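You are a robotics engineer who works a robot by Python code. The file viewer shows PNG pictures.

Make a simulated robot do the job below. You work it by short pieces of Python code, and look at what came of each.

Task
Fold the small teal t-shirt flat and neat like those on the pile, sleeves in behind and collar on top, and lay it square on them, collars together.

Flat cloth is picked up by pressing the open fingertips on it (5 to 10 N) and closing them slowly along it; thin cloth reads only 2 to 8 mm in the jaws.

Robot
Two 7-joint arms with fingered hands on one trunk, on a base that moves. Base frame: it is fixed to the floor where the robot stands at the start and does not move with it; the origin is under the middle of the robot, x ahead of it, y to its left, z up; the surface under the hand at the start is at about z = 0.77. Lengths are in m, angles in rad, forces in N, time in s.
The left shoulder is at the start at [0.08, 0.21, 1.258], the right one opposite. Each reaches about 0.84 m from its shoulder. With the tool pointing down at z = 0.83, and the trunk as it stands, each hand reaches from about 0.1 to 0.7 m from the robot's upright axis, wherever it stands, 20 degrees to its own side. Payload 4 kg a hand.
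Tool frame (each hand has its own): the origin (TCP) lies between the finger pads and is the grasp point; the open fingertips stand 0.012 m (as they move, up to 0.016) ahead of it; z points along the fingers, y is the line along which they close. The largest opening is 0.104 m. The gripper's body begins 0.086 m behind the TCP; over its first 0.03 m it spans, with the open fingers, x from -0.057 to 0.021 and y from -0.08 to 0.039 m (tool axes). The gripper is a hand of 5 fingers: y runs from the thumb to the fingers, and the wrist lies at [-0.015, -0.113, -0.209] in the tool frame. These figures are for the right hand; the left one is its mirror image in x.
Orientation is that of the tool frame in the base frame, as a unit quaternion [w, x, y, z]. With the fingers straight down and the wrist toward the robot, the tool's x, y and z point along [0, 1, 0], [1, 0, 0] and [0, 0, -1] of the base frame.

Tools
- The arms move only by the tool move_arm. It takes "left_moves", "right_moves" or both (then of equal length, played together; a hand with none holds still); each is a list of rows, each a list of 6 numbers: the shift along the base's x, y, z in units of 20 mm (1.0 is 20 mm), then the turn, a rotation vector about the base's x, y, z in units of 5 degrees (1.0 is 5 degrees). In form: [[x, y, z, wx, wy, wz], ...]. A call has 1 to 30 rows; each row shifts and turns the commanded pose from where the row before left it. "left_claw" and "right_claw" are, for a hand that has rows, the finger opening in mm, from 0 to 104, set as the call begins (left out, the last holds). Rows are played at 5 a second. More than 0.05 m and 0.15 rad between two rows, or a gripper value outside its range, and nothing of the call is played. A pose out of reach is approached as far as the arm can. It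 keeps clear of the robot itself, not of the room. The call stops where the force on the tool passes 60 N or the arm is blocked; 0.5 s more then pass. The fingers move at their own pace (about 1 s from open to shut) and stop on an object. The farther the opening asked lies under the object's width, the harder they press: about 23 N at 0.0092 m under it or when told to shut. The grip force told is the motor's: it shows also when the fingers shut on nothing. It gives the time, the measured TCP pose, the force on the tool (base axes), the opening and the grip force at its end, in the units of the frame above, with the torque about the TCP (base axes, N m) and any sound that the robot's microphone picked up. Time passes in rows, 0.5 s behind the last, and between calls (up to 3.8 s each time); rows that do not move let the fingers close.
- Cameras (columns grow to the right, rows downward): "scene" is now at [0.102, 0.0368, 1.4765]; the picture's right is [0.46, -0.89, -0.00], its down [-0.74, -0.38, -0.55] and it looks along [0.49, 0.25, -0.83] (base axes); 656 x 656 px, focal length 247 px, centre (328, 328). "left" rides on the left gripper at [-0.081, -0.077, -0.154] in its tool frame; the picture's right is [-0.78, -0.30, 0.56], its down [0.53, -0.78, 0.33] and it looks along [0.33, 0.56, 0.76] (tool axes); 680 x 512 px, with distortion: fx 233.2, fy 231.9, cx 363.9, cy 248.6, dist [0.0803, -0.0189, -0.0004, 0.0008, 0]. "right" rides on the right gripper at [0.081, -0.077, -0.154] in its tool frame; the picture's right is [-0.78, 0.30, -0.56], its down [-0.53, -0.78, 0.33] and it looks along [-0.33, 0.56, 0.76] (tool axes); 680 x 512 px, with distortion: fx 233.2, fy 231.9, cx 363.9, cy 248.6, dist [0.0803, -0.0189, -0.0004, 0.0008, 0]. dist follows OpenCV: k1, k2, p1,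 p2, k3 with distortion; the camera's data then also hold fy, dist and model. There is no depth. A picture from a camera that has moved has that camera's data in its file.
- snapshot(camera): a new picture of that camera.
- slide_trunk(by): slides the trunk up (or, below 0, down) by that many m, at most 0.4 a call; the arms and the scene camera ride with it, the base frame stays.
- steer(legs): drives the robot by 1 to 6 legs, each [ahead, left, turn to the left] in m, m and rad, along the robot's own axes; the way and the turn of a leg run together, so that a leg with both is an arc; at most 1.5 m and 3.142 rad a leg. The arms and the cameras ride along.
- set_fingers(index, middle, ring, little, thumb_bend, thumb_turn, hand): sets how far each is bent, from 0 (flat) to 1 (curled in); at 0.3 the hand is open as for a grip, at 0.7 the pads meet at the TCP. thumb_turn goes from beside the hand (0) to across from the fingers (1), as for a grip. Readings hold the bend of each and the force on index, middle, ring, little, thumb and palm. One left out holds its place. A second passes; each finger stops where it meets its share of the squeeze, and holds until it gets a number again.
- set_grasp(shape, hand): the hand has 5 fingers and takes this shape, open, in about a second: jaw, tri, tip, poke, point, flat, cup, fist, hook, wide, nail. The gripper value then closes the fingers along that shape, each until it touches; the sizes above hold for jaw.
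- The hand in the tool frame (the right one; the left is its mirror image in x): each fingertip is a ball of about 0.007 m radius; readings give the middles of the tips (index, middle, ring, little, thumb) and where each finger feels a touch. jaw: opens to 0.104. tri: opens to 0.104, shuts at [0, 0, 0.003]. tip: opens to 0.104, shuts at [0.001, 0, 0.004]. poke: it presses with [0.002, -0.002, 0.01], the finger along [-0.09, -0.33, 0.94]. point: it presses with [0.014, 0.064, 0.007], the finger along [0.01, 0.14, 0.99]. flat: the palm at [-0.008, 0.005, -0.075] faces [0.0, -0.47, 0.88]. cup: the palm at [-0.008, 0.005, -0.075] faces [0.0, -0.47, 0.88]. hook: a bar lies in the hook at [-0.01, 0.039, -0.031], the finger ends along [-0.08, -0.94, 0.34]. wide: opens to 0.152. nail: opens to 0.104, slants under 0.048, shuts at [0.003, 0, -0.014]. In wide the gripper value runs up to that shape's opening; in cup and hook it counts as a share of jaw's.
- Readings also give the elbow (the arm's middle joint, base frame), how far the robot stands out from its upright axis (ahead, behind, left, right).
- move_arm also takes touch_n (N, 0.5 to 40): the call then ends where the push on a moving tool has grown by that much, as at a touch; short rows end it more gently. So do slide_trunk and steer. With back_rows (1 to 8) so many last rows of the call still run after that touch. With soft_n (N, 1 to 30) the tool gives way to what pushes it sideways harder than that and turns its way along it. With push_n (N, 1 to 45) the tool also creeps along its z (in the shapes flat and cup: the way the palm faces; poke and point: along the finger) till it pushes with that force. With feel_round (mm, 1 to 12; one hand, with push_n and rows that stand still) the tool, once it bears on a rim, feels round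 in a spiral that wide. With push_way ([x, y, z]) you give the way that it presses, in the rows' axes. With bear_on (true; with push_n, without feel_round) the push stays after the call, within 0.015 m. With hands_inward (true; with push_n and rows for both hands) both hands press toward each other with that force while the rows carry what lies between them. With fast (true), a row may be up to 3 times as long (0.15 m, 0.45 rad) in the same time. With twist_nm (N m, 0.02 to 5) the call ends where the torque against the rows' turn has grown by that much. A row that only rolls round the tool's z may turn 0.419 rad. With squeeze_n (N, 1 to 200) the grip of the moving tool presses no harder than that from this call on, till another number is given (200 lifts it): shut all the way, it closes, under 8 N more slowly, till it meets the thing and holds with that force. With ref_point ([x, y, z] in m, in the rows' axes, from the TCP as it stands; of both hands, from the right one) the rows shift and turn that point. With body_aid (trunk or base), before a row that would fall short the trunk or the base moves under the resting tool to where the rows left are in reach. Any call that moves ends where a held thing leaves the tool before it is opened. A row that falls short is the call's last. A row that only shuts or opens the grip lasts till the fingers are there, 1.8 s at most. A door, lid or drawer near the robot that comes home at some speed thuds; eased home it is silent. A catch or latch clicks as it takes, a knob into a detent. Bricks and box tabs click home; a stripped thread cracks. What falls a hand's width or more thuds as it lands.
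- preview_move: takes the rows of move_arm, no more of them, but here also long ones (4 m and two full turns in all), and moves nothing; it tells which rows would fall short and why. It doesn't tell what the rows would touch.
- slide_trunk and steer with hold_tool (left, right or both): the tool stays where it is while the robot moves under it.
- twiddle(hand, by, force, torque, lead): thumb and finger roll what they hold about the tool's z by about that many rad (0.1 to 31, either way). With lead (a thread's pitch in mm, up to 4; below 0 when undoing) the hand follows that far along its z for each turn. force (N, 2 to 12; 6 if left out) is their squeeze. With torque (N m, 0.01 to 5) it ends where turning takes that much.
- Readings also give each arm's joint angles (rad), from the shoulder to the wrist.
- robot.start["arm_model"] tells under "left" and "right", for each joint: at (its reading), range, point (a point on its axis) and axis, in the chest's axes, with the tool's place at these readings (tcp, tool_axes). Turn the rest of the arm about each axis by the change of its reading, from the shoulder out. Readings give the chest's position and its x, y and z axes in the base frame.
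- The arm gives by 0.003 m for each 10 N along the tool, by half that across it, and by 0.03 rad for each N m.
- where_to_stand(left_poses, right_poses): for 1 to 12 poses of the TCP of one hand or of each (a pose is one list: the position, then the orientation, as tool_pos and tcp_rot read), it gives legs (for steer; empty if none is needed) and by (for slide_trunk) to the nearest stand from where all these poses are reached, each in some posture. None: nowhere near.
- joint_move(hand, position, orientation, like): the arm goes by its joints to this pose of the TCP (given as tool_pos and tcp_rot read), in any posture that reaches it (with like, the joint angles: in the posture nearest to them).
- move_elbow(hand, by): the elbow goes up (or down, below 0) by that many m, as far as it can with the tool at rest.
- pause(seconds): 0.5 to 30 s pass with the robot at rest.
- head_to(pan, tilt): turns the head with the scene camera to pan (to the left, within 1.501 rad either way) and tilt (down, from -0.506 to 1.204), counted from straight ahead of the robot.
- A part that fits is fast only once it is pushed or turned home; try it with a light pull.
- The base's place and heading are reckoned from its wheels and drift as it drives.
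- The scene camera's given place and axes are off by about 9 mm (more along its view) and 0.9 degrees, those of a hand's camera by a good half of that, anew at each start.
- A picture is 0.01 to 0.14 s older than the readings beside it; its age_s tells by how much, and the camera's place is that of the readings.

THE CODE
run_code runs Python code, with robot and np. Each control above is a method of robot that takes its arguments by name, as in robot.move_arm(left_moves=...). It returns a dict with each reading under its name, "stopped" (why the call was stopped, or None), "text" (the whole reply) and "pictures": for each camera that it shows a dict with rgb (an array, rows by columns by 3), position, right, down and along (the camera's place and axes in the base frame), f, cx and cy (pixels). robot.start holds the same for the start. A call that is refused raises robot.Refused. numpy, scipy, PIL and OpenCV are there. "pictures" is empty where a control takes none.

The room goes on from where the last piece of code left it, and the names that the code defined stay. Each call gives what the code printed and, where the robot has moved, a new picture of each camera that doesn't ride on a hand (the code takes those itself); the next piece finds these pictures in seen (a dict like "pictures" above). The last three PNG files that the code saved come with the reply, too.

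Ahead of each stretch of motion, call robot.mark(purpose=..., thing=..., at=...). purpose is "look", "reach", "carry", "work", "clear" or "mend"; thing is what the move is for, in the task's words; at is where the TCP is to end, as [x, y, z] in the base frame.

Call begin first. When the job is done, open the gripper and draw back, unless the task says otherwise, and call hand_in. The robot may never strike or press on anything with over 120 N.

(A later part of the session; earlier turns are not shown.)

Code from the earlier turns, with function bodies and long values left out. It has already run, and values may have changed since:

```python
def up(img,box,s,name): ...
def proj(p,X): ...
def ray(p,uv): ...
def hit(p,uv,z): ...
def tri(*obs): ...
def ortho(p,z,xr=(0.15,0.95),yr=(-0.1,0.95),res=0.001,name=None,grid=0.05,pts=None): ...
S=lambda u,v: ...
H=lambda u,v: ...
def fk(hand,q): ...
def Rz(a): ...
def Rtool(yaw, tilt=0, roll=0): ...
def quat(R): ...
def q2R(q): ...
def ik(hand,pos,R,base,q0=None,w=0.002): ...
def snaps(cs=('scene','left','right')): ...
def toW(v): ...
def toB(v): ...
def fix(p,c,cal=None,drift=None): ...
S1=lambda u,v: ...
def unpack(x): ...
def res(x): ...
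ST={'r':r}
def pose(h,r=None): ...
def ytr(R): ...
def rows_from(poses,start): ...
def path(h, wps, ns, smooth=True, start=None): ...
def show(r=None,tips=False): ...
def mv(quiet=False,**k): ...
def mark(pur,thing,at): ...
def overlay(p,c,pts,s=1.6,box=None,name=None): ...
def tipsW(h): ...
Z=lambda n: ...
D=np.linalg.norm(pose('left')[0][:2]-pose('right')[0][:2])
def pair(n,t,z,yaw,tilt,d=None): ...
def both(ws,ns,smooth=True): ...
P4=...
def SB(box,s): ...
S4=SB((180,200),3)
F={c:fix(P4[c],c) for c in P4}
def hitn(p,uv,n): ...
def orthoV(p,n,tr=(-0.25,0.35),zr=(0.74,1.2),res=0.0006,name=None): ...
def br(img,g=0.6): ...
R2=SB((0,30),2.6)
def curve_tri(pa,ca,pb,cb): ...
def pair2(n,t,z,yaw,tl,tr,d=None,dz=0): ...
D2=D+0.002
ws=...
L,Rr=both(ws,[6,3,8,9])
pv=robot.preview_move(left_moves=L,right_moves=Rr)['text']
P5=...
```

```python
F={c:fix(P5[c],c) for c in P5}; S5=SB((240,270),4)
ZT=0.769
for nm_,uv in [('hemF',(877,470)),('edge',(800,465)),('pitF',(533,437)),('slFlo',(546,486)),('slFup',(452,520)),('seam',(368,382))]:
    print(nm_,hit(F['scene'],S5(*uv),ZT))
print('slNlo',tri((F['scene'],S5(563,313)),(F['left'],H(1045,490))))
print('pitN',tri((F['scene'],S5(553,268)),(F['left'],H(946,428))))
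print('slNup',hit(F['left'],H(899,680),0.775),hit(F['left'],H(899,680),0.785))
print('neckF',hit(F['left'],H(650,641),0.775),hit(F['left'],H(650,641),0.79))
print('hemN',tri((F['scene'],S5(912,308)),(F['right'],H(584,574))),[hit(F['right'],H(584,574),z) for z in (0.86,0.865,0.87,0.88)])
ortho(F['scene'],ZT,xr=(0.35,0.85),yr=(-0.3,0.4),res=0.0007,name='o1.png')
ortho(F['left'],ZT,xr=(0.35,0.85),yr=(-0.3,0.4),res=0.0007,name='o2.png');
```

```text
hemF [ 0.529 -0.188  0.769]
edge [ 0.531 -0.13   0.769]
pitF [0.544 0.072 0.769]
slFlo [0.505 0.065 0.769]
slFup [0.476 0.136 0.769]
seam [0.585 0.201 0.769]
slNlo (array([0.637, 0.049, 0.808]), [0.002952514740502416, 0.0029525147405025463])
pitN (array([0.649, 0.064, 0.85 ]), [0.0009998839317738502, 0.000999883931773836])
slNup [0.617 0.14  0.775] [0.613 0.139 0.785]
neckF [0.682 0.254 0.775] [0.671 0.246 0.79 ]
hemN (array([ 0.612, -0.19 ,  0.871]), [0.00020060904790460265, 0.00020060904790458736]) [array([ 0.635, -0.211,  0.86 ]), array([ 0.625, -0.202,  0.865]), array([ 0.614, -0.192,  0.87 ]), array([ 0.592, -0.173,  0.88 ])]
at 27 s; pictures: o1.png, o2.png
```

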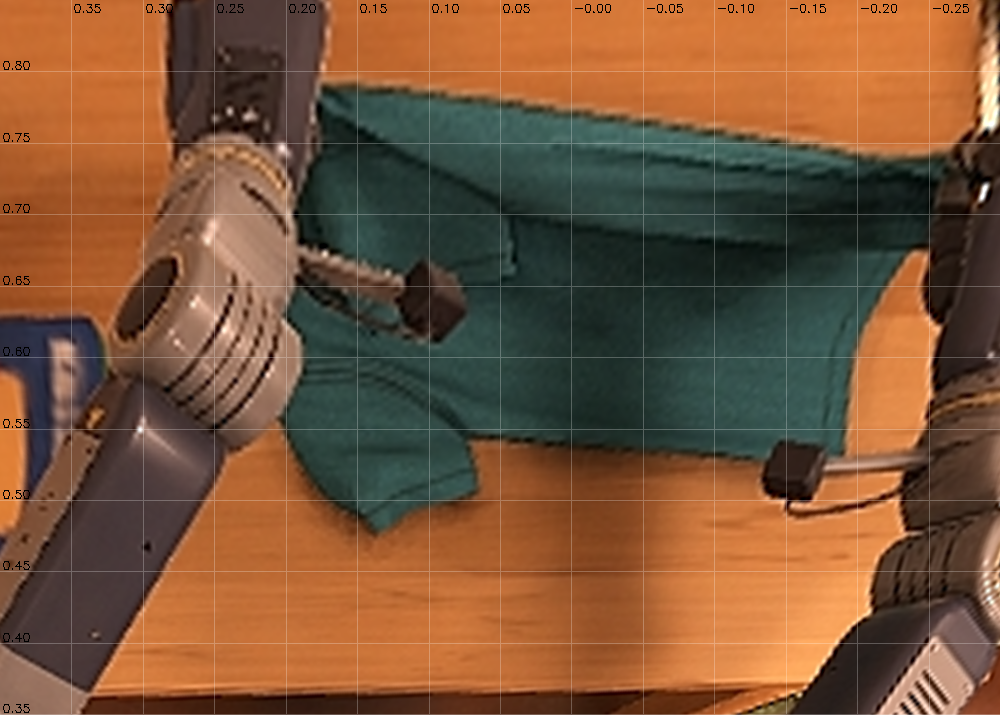

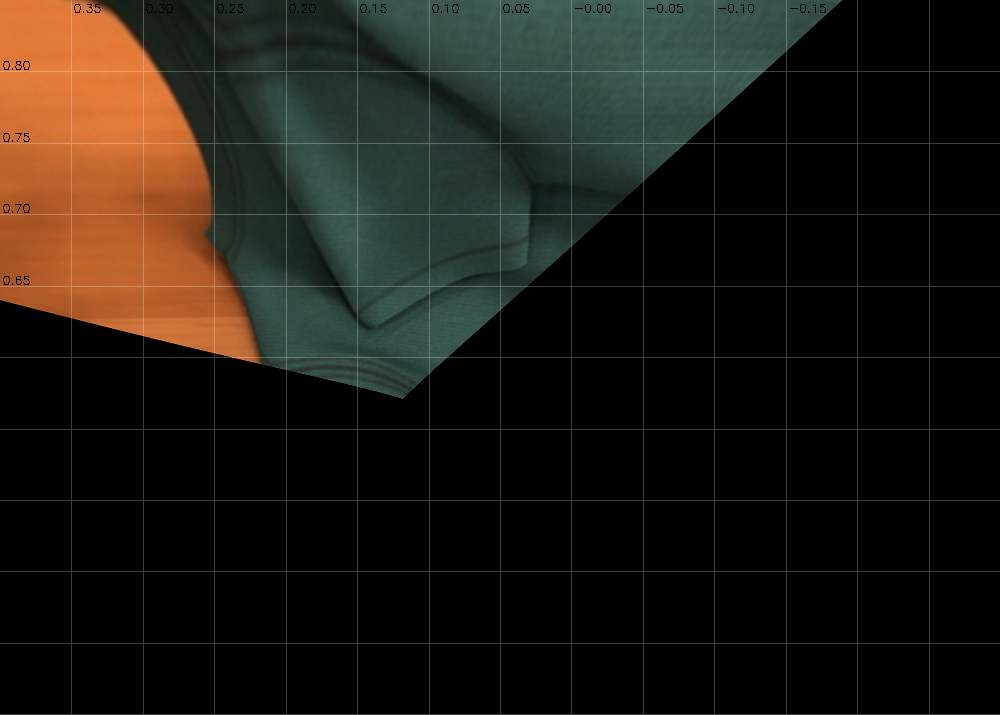

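```python
def duo(l,r_,tl,tr,tc,yaw,d=None):
    d=d or D2
    dt=np.sqrt(d*d-(l[0]-r_[0])**2-(l[1]-r_[1])**2)
    return [l[0],tc+dt/2,l[1],yaw,tl],[r_[0],tc-dt/2,r_[1],yaw,tr]
ws=[duo((0.612,0.926),(0.582,0.912),36,59,0.016,-5),duo((0.552,0.892),(0.532,0.862),38,62,0.02,-4),duo((0.522,0.845),(0.508,0.82),40,63,0.022,-3.5)]
L,Rr=both(ws,[6,7,6])
pv=robot.preview_move(left_moves=L,right_moves=Rr)['text']; print(pv)
if pv.startswith('every row'):
    mark("work","teal t-shirt: fold the body over, sleeves behind",ws[-1][0])
    mv(left_moves=L,right_moves=Rr)
    P6=snaps()
    up(br(P6['left']['rgb'],.75),(0,0,680,512),1.6,'l.png'); up(br(P6['right']['rgb'],.75),(0,0,680,512),1.6,'r.png')
    up(br(P6['scene']['rgb'],.75),(240,300,540,500),4,'s.png')
```

```text
every row is in reach
left fingertips at the last pose, as now bent (base frame): [[0.454, 0.345, 0.849], [0.449, 0.363, 0.849], [0.438, 0.377, 0.848], [0.429, 0.391, 0.858], [0.44, 0.349, 0.843]]
right fingertips at the last pose, as now bent (base frame): [[0.541, -0.013, 0.827], [0.544, -0.028, 0.825], [0.542, -0.045, 0.823], [0.536, -0.063, 0.83], [0.533, -0.019, 0.815]]
t 32.0 stopped None
left [0.5204, 0.213, 0.8469] [-3.8 40.2 -0.2] F [ 0.4 -0.7  0.3] w 0.0041 g 22.5 [0.1, 0.0, 0.0, 0.0, 0.0, 0.1] el [0.116 0.478 0.976]
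right [0.5067, -0.1677, 0.8212] [-3.9 62.8 -0. ] F [-0.2  1.7 -0.5] w 0.0001 g 22.9 [0.0, 0.0, 0.1, 0.0, 0.0, 0.0] el [0.144 0.059 0.972]
at 32 s; pictures: scene, l.png, r.png, s.png
```

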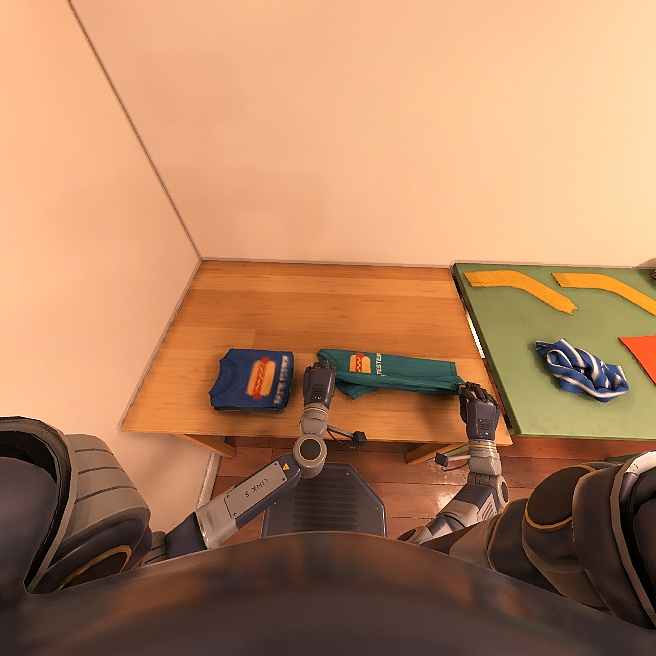

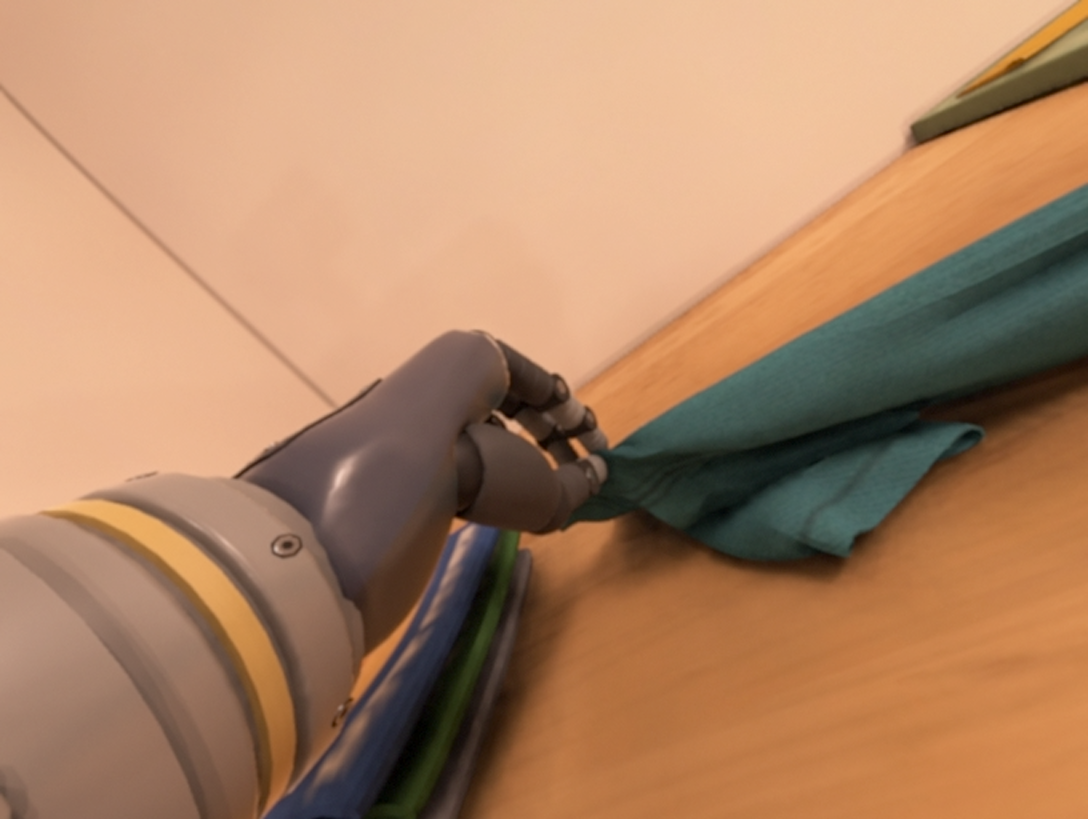

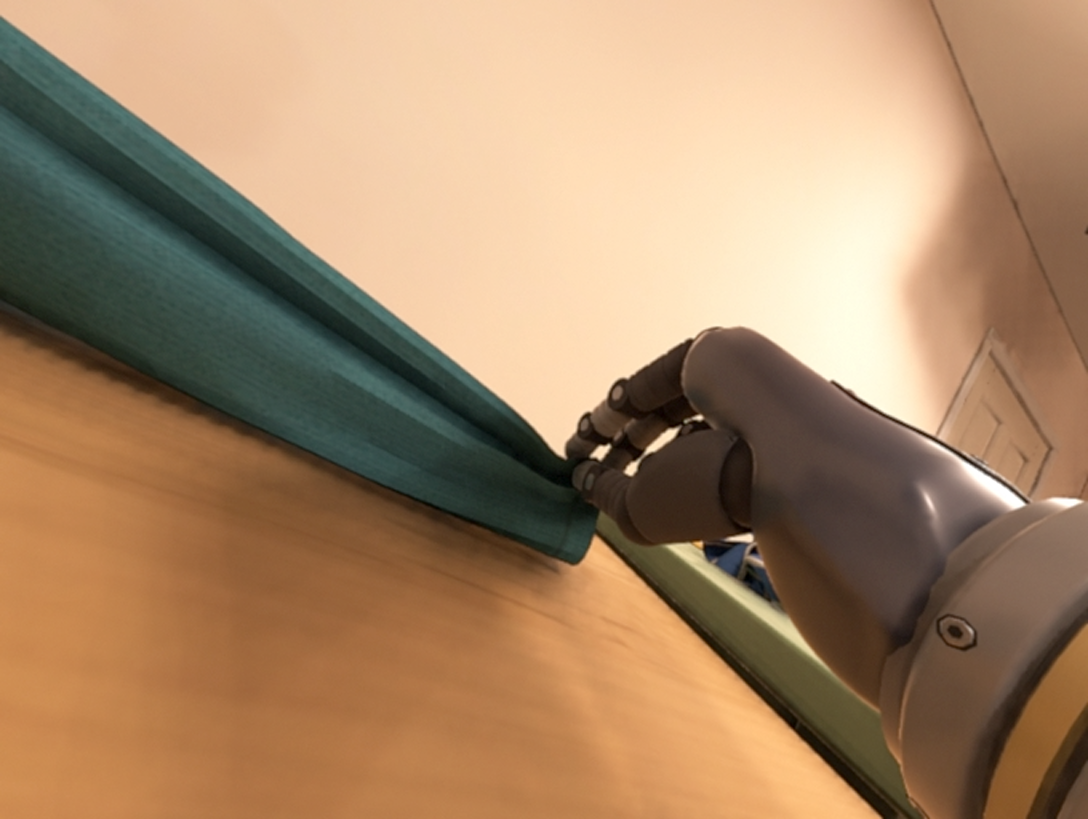

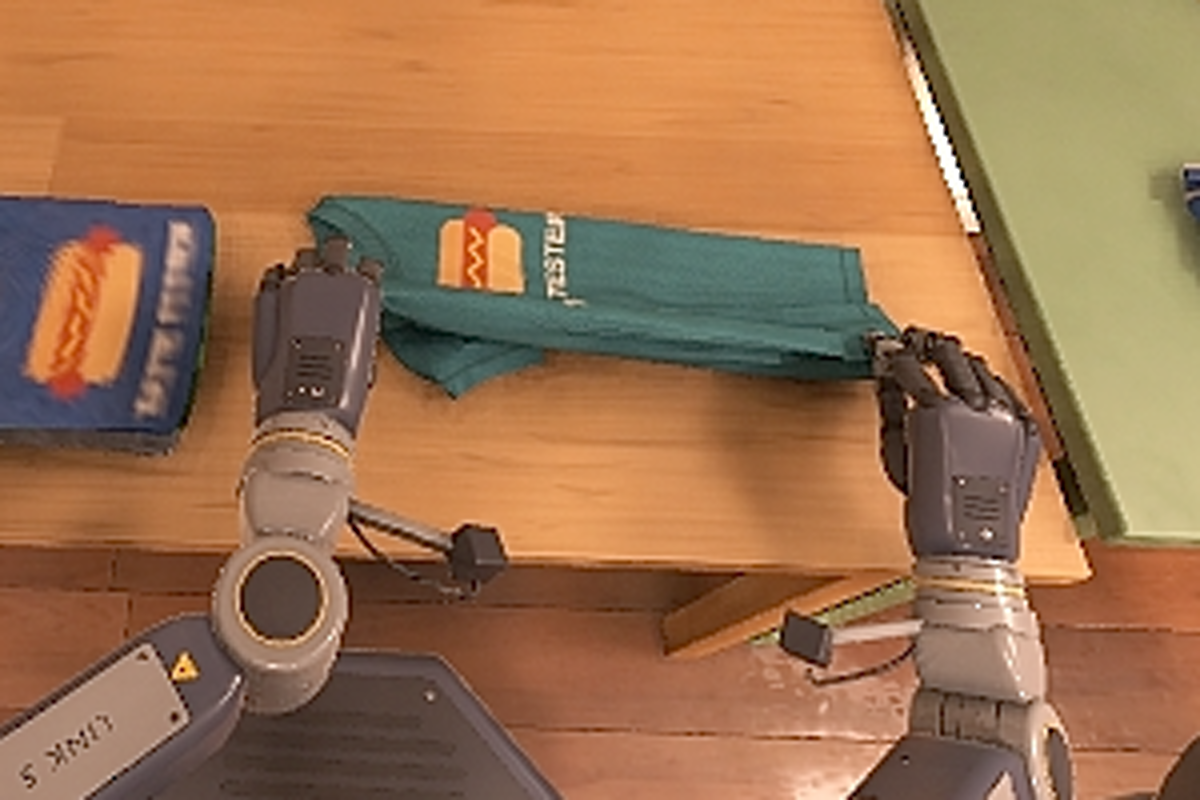

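```python
F={c:fix(P6[c],c) for c in P6}; S6=SB((240,300),4)
for nm_,uv in [('F2 hem',(860,247)),('F2 mid',(650,222)),('F2 sh',(335,196)),('neckF',(305,215))]:
    print(nm_,hit(F['scene'],S6(*uv),0.78))
print('slF tip',tri((F['scene'],S6(456,397)),(F['left'],H(849,557))))
print('hemN',[hit(F['right'],H(577,563),z) for z in (0.772,0.776,0.78,0.785)])
print('shadow',hit(F['right'],H(560,572),0.768))
print('edge', [hit(F['right'],H(*q),0.772) for q in [(400,492),(200,400),(0,301)]])
print(ST['r']['right_fingertips'])
ortho(F['scene'],0.778,xr=(0.35,0.75),yr=(-0.3,0.4),res=0.0006,name='o1.png')
up(br(P6['left']['rgb']),(340,220,680,380),3.5,'l.png')
up(br(P6['right']['rgb']),(240,220,440,380),5,'r.png')
```

```text
F2 hem [ 0.611 -0.191  0.78 ]
F2 mid [ 0.626 -0.026  0.78 ]
F2 sh [0.638 0.231 0.78 ]
neckF [0.619 0.254 0.78 ]
slF tip (array([0.474, 0.135, 0.779]), [0.001489366047479647, 0.0014893660474796801])
hemN [array([ 0.526, -0.2  ,  0.772]), array([ 0.511, -0.189,  0.776]), array([ 0.496, -0.178,  0.78 ]), array([ 0.477, -0.165,  0.785])]
shadow [ 0.514 -0.185  0.768]
edge [array([ 0.511, -0.097,  0.772]), array([ 0.518, -0.028,  0.772]), array([0.528, 0.026, 0.772])]
[[0.0101, 0.0074, 0.0042], [-0.0122, 0.0071, 0.004], [-0.0273, -0.0007, 0.0003], [-0.0432, 0.0026, -0.0125], [0.0, -0.0035, 0.0008]]
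at 32 s; pictures: o1.png, l.png, r.png
```

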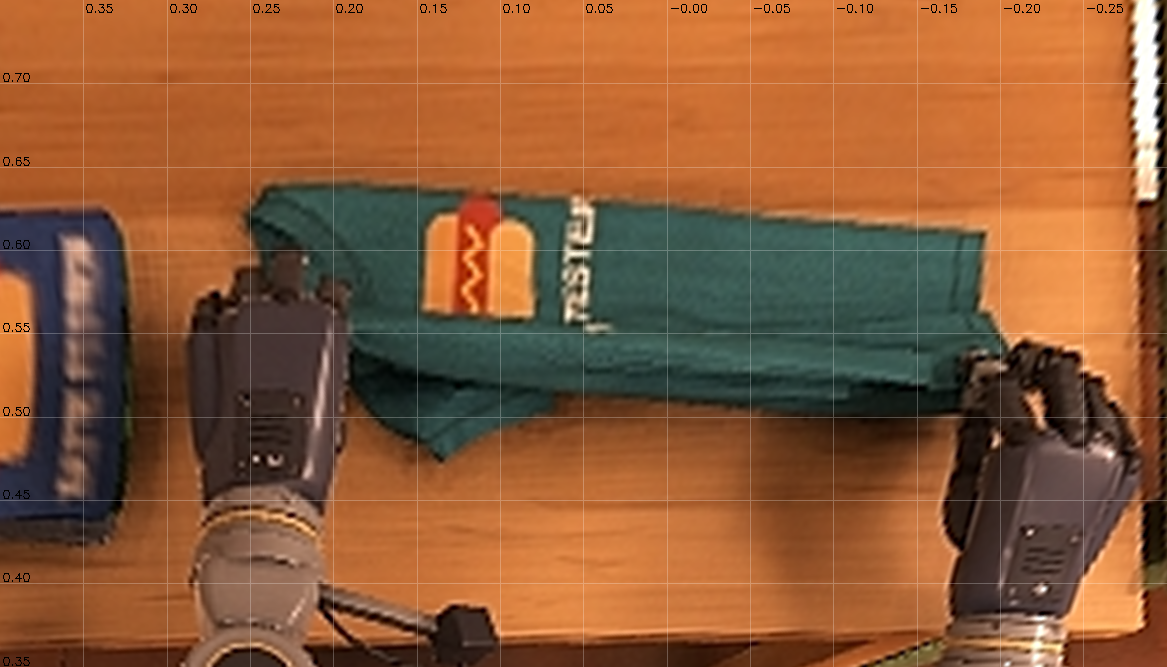

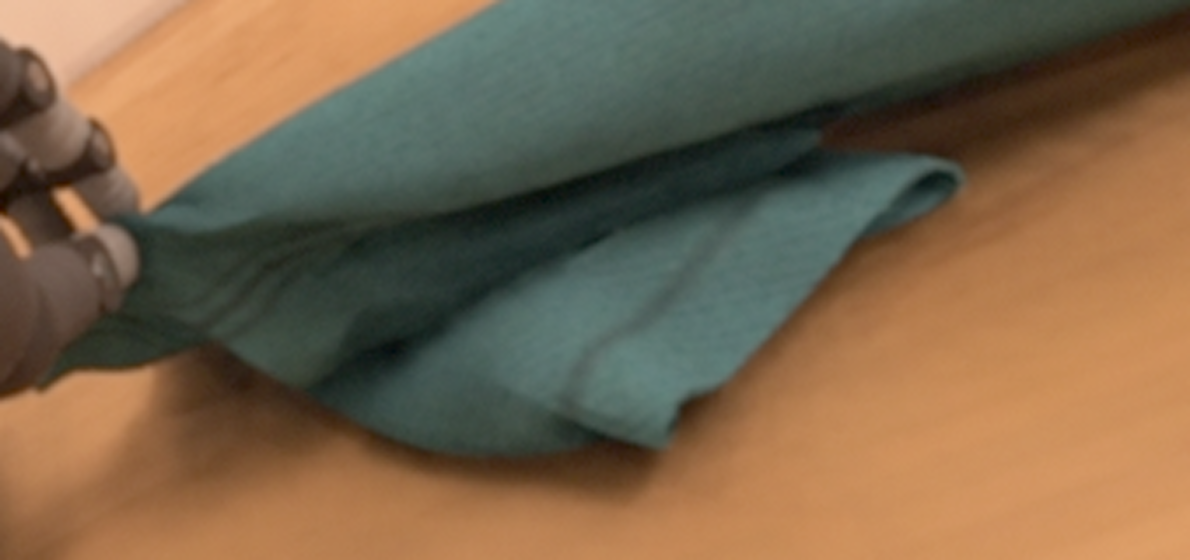

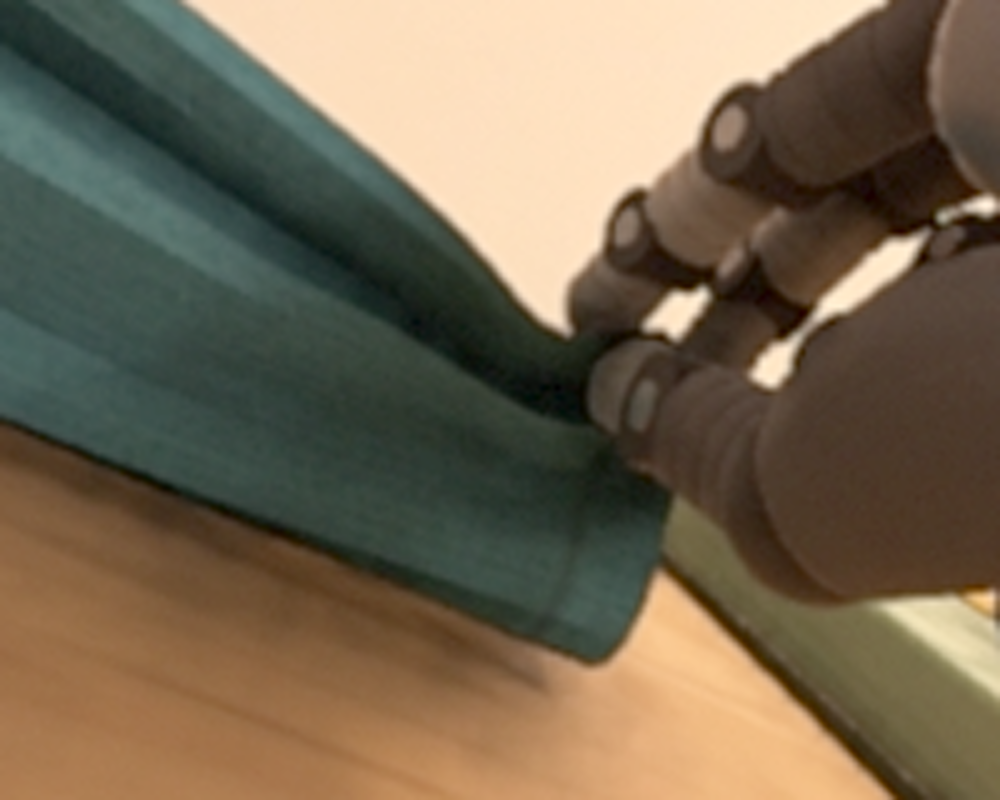

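```python
D3=D+0.0005
ws=[duo((0.513,0.832),(0.503,0.808),41,63,0.0225,-3.5,D3),duo((0.492,0.81),(0.477,0.801),43,63,0.023,-3.5,D3),duo((0.471,0.798),(0.449,0.798),45,62,0.024,-3.5,D3)]
L,Rr=both(ws,[3,5,5])
pv=robot.preview_move(left_moves=L,right_moves=Rr)['text']; print(pv)
if pv.startswith('every row'):
    mark("work","teal t-shirt: tuck the near side under",ws[-1][0])
    mv(left_moves=L,right_moves=Rr,touch_n=5)
    P7=snaps()
    up(br(P7['left']['rgb'],.75),(200,50,680,450),2.2,'l.png'); up(br(P7['right']['rgb'],.75),(0,50,480,450),2.2,'r.png')
    F={c:fix(P7[c],c) for c in P7}
    ortho(F['scene'],0.778,xr=(0.35,0.75),yr=(-0.3,0.4),res=0.0006,name='o1.png')
```

```text
every row is in reach
left fingertips at the last pose, as now bent (base frame): [[0.406, 0.331, 0.801], [0.401, 0.35, 0.801], [0.39, 0.364, 0.799], [0.38, 0.378, 0.809], [0.393, 0.335, 0.794]]
right fingertips at the last pose, as now bent (base frame): [[0.483, -0.021, 0.802], [0.488, -0.043, 0.802], [0.485, -0.059, 0.798], [0.48, -0.077, 0.806], [0.478, -0.033, 0.794]]
t 35.6 stopped None
left [0.4727, 0.2136, 0.7975] [-3.3 44.9  0.2] F [ 0.3 -0.3  0.1] w 0.0041 g 23.1 [0.0, 0.0, 0.0, 0.0, 0.1, 0.1] el [0.121 0.489 0.979]
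right [0.4493, -0.1642, 0.7982] [-3.2 62.2 -0.1] F [ 0.1 -0.   0.1] w 0.0001 g 22.5 [0.1, 0.0, 0.0, 0.0, 0.0, 0.1] el [0.146 0.068 0.975]
at 36 s; pictures: scene, l.png, r.png, o1.png
```

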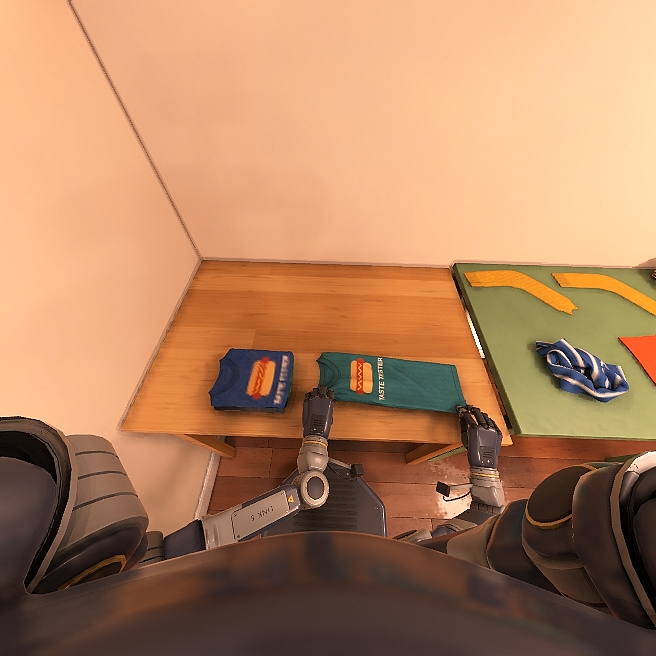

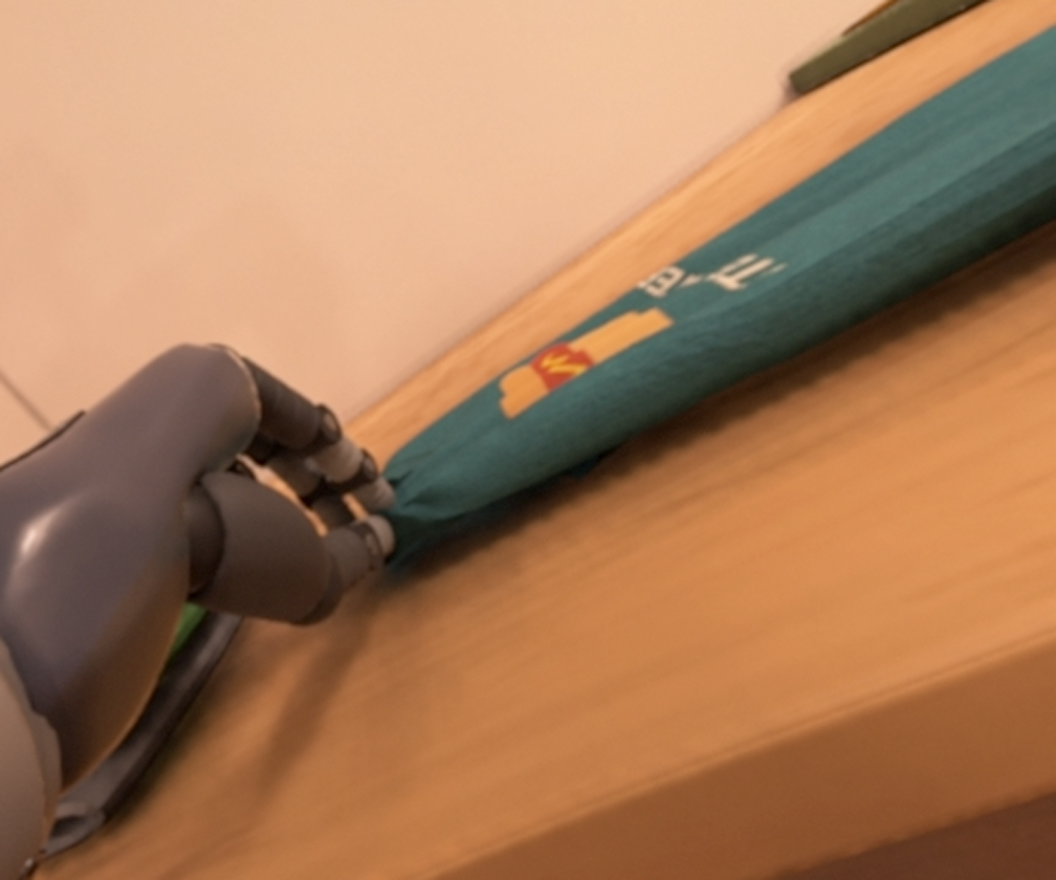

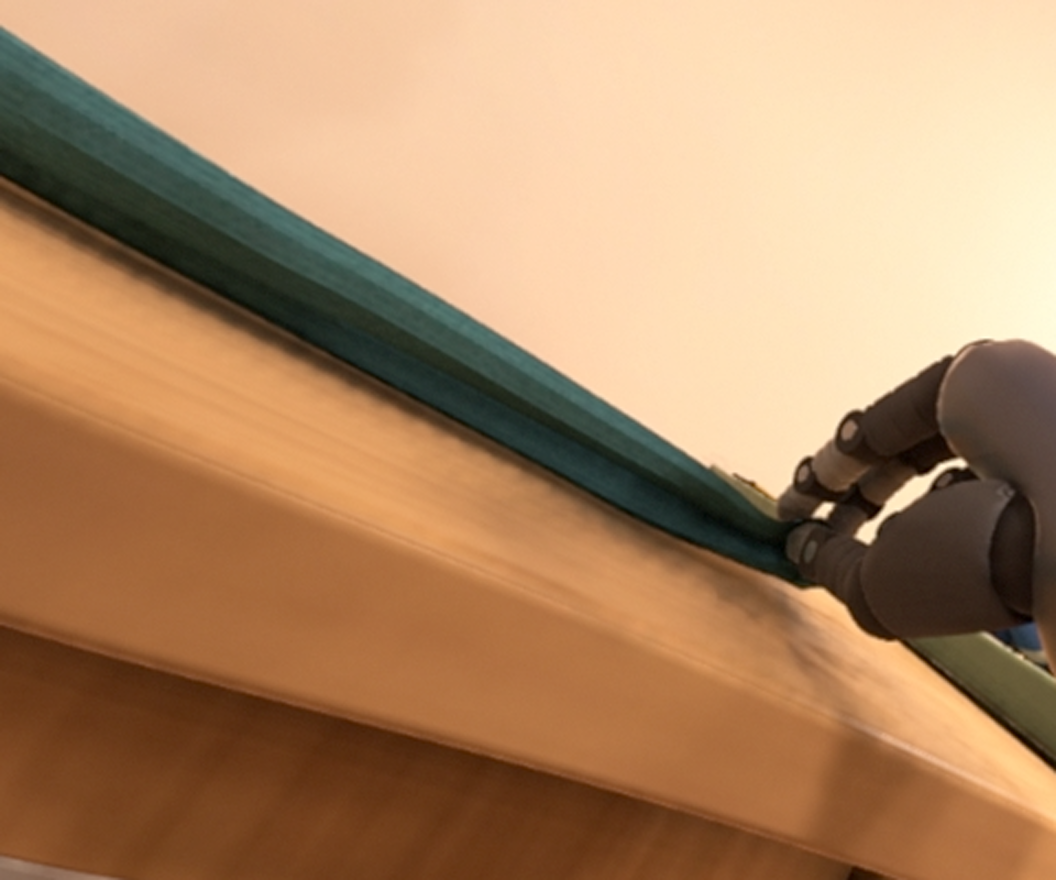

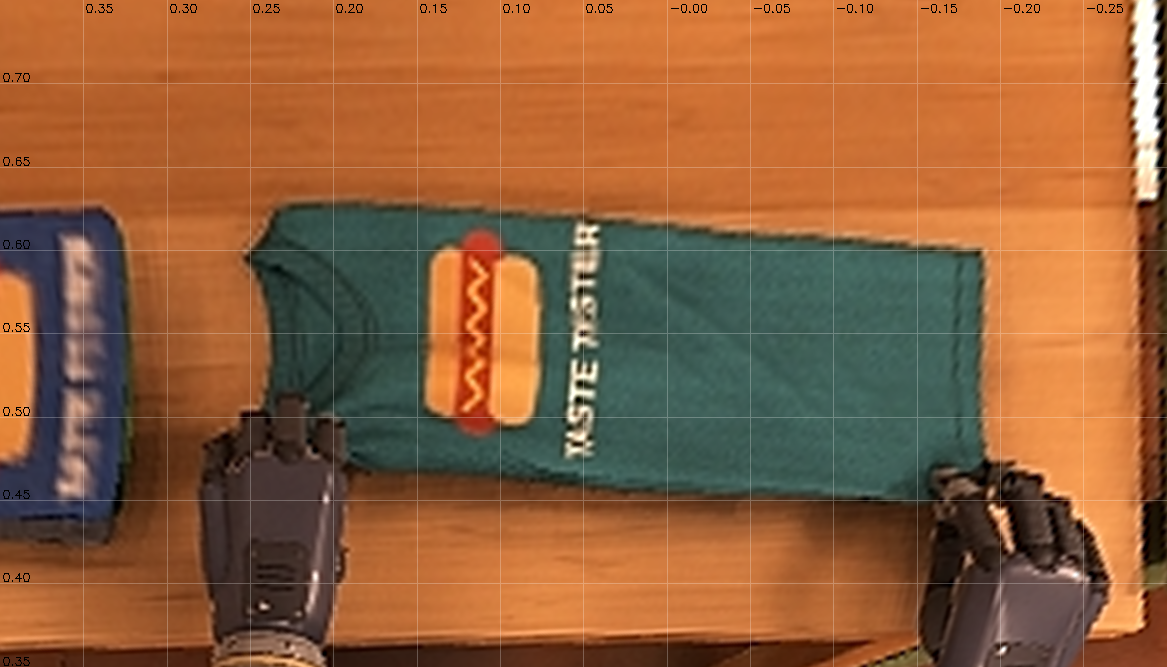

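```python
ws=[duo((0.454,0.793),(0.429,0.796),45,61,0.025,-3.5,D3)]
L,Rr=both(ws,[4])
mark("work","teal t-shirt: draw the fold out to the pile's width",ws[-1][0])
mv(left_moves=L,right_moves=Rr,touch_n=5)
P8=snaps()
up(br(P8['left']['rgb'],.75),(200,50,680,450),2.2,'l.png'); up(br(P8['right']['rgb'],.75),(0,50,480,450),2.2,'r.png')
F={c:fix(P8[c],c) for c in P8}
ortho(F['scene'],0.782,xr=(0.35,0.75),yr=(-0.3,0.4),res=0.0006,name='o1.png');
```

```text
t 37.7 stopped None
left [0.4552, 0.2144, 0.7935] [-3.3 44.9  0.2] F [-0.1 -1.1  0.3] w 0.0041 g 22.9 [0.0, 0.0, 0.0, 0.1, 0.0, 0.0] el [0.116 0.494 0.985]
right [0.4304, -0.1653, 0.7955] [-3.1 61.1 -0. ] F [0.3 1.2 0.2] w 0.0001 g 23.4 [0.0, 0.0, 0.0, 0.1, 0.0, 0.0] el [0.143 0.073 0.977]
at 38 s; pictures: scene, l.png, r.png, o1.png
```

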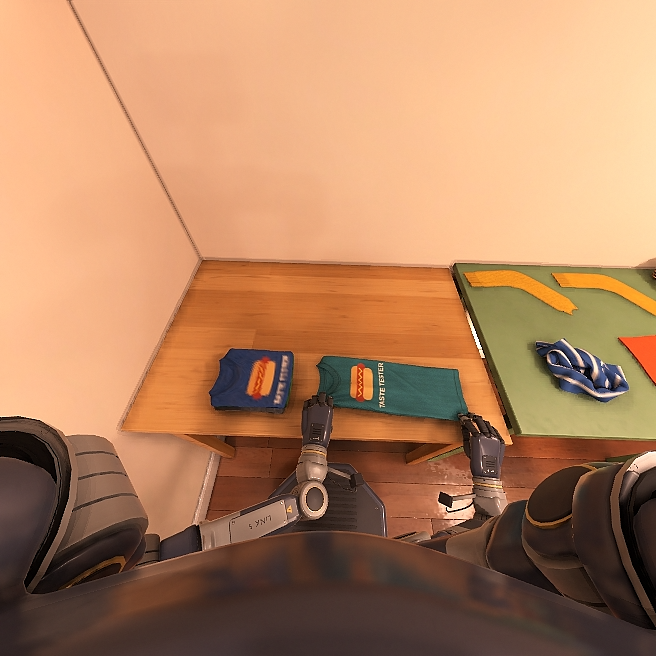

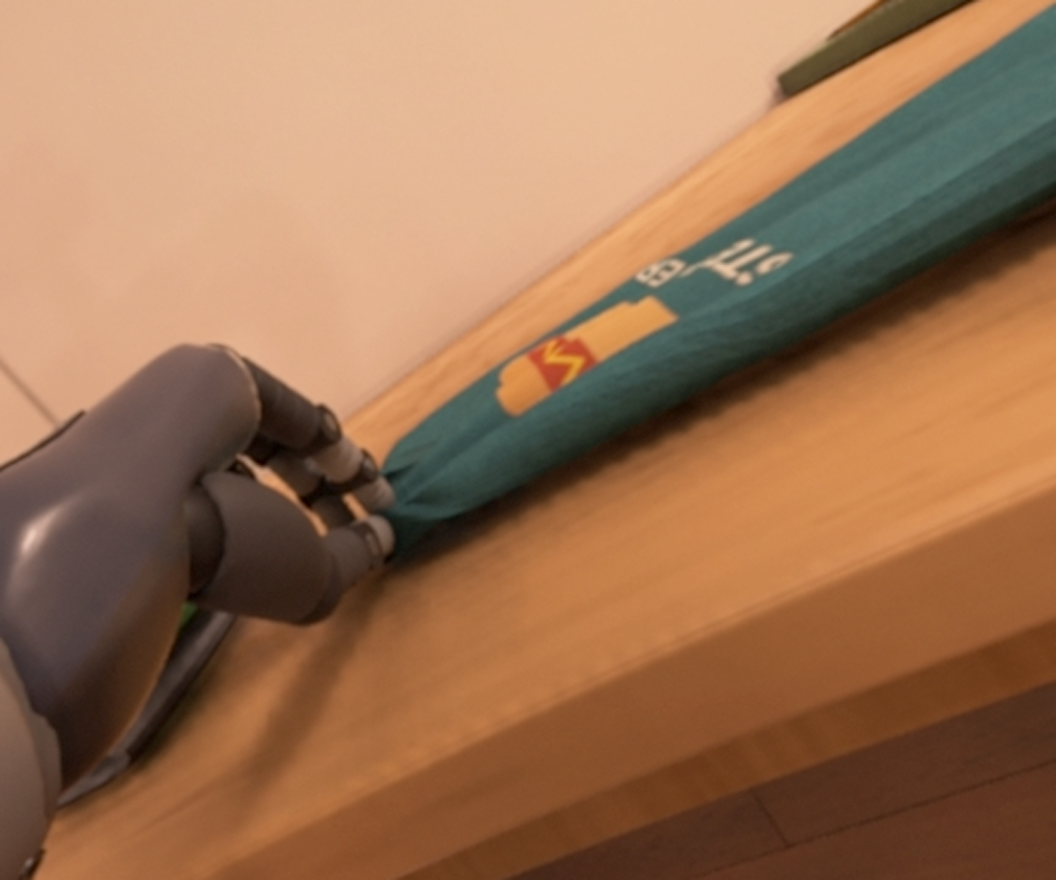

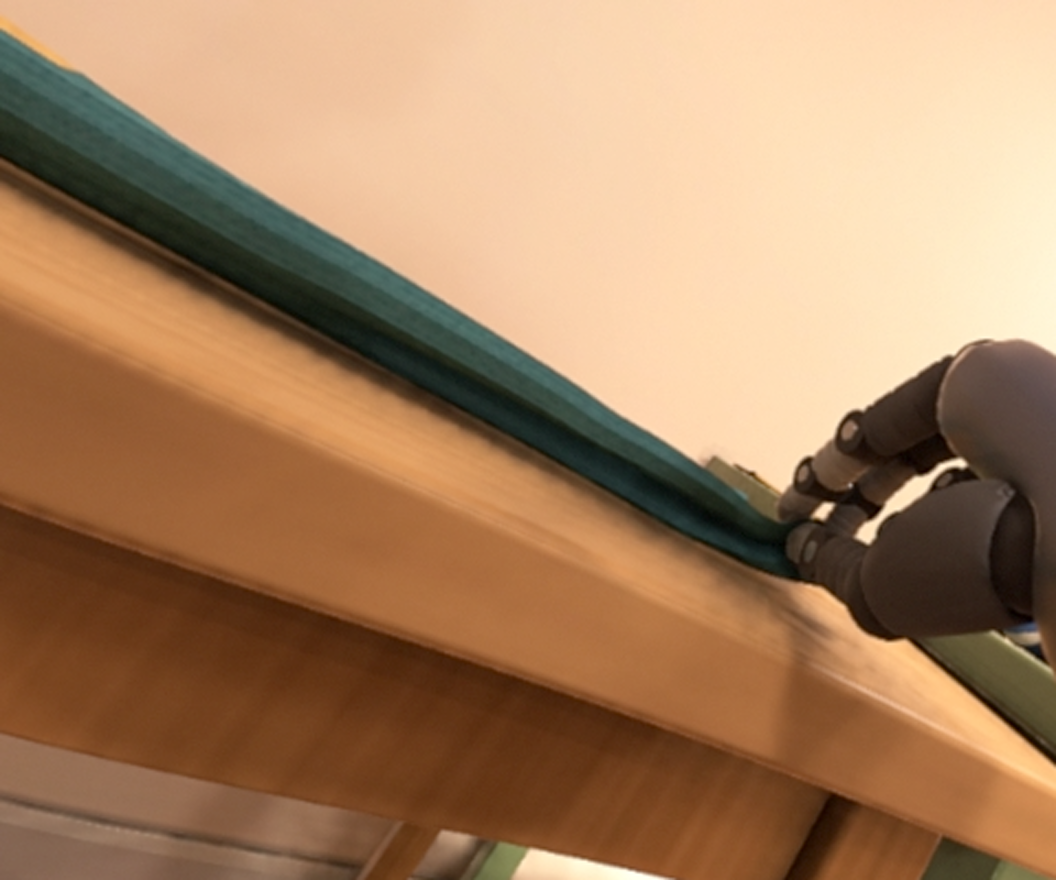

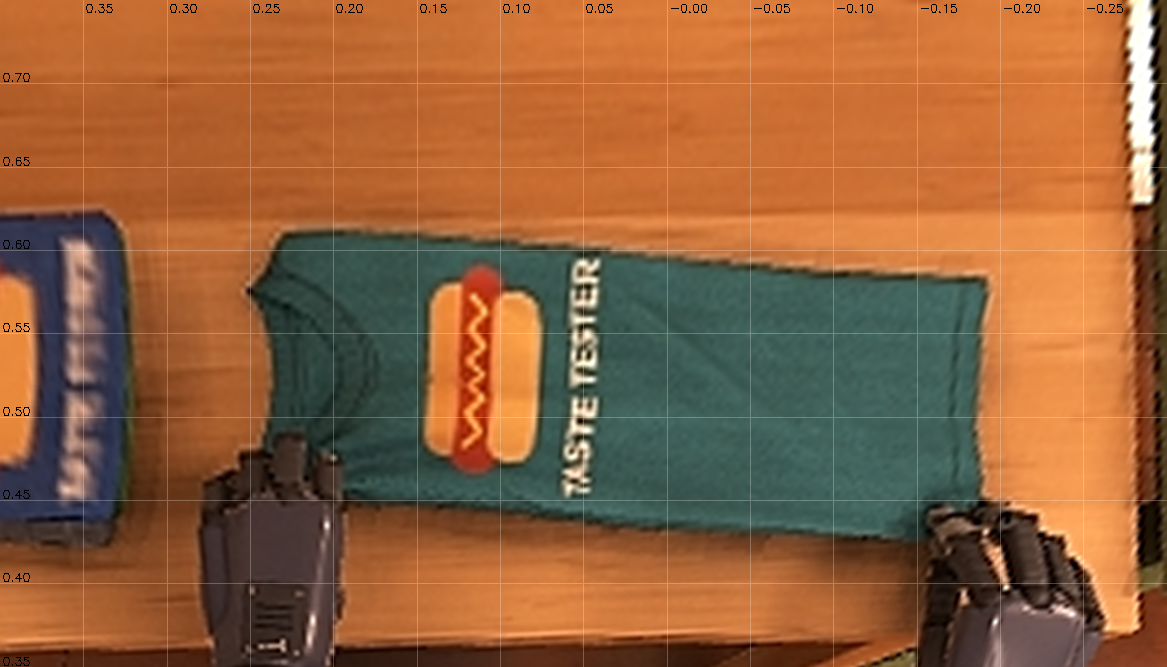

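```python
pl,pr=pose('left')[0],pose('right')[0]
L=path('left',[[pl[0],pl[1],pl[2]+0.002,-3.5,45],[pl[0]-0.004,pl[1],pl[2]+0.004,-3.5,45],[pl[0]-0.035,pl[1],pl[2]+0.022,-3.5,40],[pl[0]-0.05,pl[1]-0.005,0.865,-8,28]],[2,2,4,4])
Rr=path('right',[[pr[0],pr[1],pr[2]+0.003,-3.5,61],[pr[0]-0.004,pr[1],pr[2]+0.005,-3.5,61],[pr[0]-0.035,pr[1],pr[2]+0.018,-3.5,56],[pr[0]-0.04,pr[1],0.865,2,40]],[2,2,4,4])
pv=robot.preview_move(left_moves=L,right_moves=Rr)['text']; print(pv)
if pv.startswith('every row'):
    mark("clear","teal t-shirt",[pl[0]-0.05,pl[1],0.865])
    mv(left_moves=L,right_moves=Rr,left_claw=28,right_claw=24)
    P9=snaps()
    up(br(P9['left']['rgb'],.75),(200,50,680,450),2.2,'l.png'); up(br(P9['right']['rgb'],.75),(0,50,480,450),2.2,'r.png')
    F={c:fix(P9[c],c) for c in P9}
    ortho(F['scene'],0.78,xr=(0.35,0.75),yr=(-0.3,0.4),res=0.0006,name='o1.png')
```

```text
every row is in reach
left fingertips at the last pose, as now bent (base frame): [[0.341, 0.308, 0.865], [0.338, 0.326, 0.865], [0.329, 0.341, 0.865], [0.322, 0.356, 0.877], [0.327, 0.312, 0.861]]
right fingertips at the last pose, as now bent (base frame): [[0.425, -0.038, 0.867], [0.432, -0.058, 0.867], [0.429, -0.076, 0.865], [0.429, -0.093, 0.876], [0.418, -0.05, 0.862]]
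t 41.4 stopped None
left [0.4046, 0.2096, 0.8626] [-8.  28.4 -0.4] F [ 0.7  0.5 -0.2] w 0.0295 g 0.0 [0.0, 0.0, 0.1, 0.1, 0.1, 0.1] el [0.072 0.52  1.011]
right [0.39, -0.1655, 0.8646] [ 1.6 39.9 -0.2] F [ 0.1  0.3 -0.6] w 0.0256 g 0.0 [0.0, 0.0, 0.0, 0.0, 0.1, 0.0] el [0.115 0.107 0.992]
at 41 s; pictures: scene, l.png, r.png, o1.png
```

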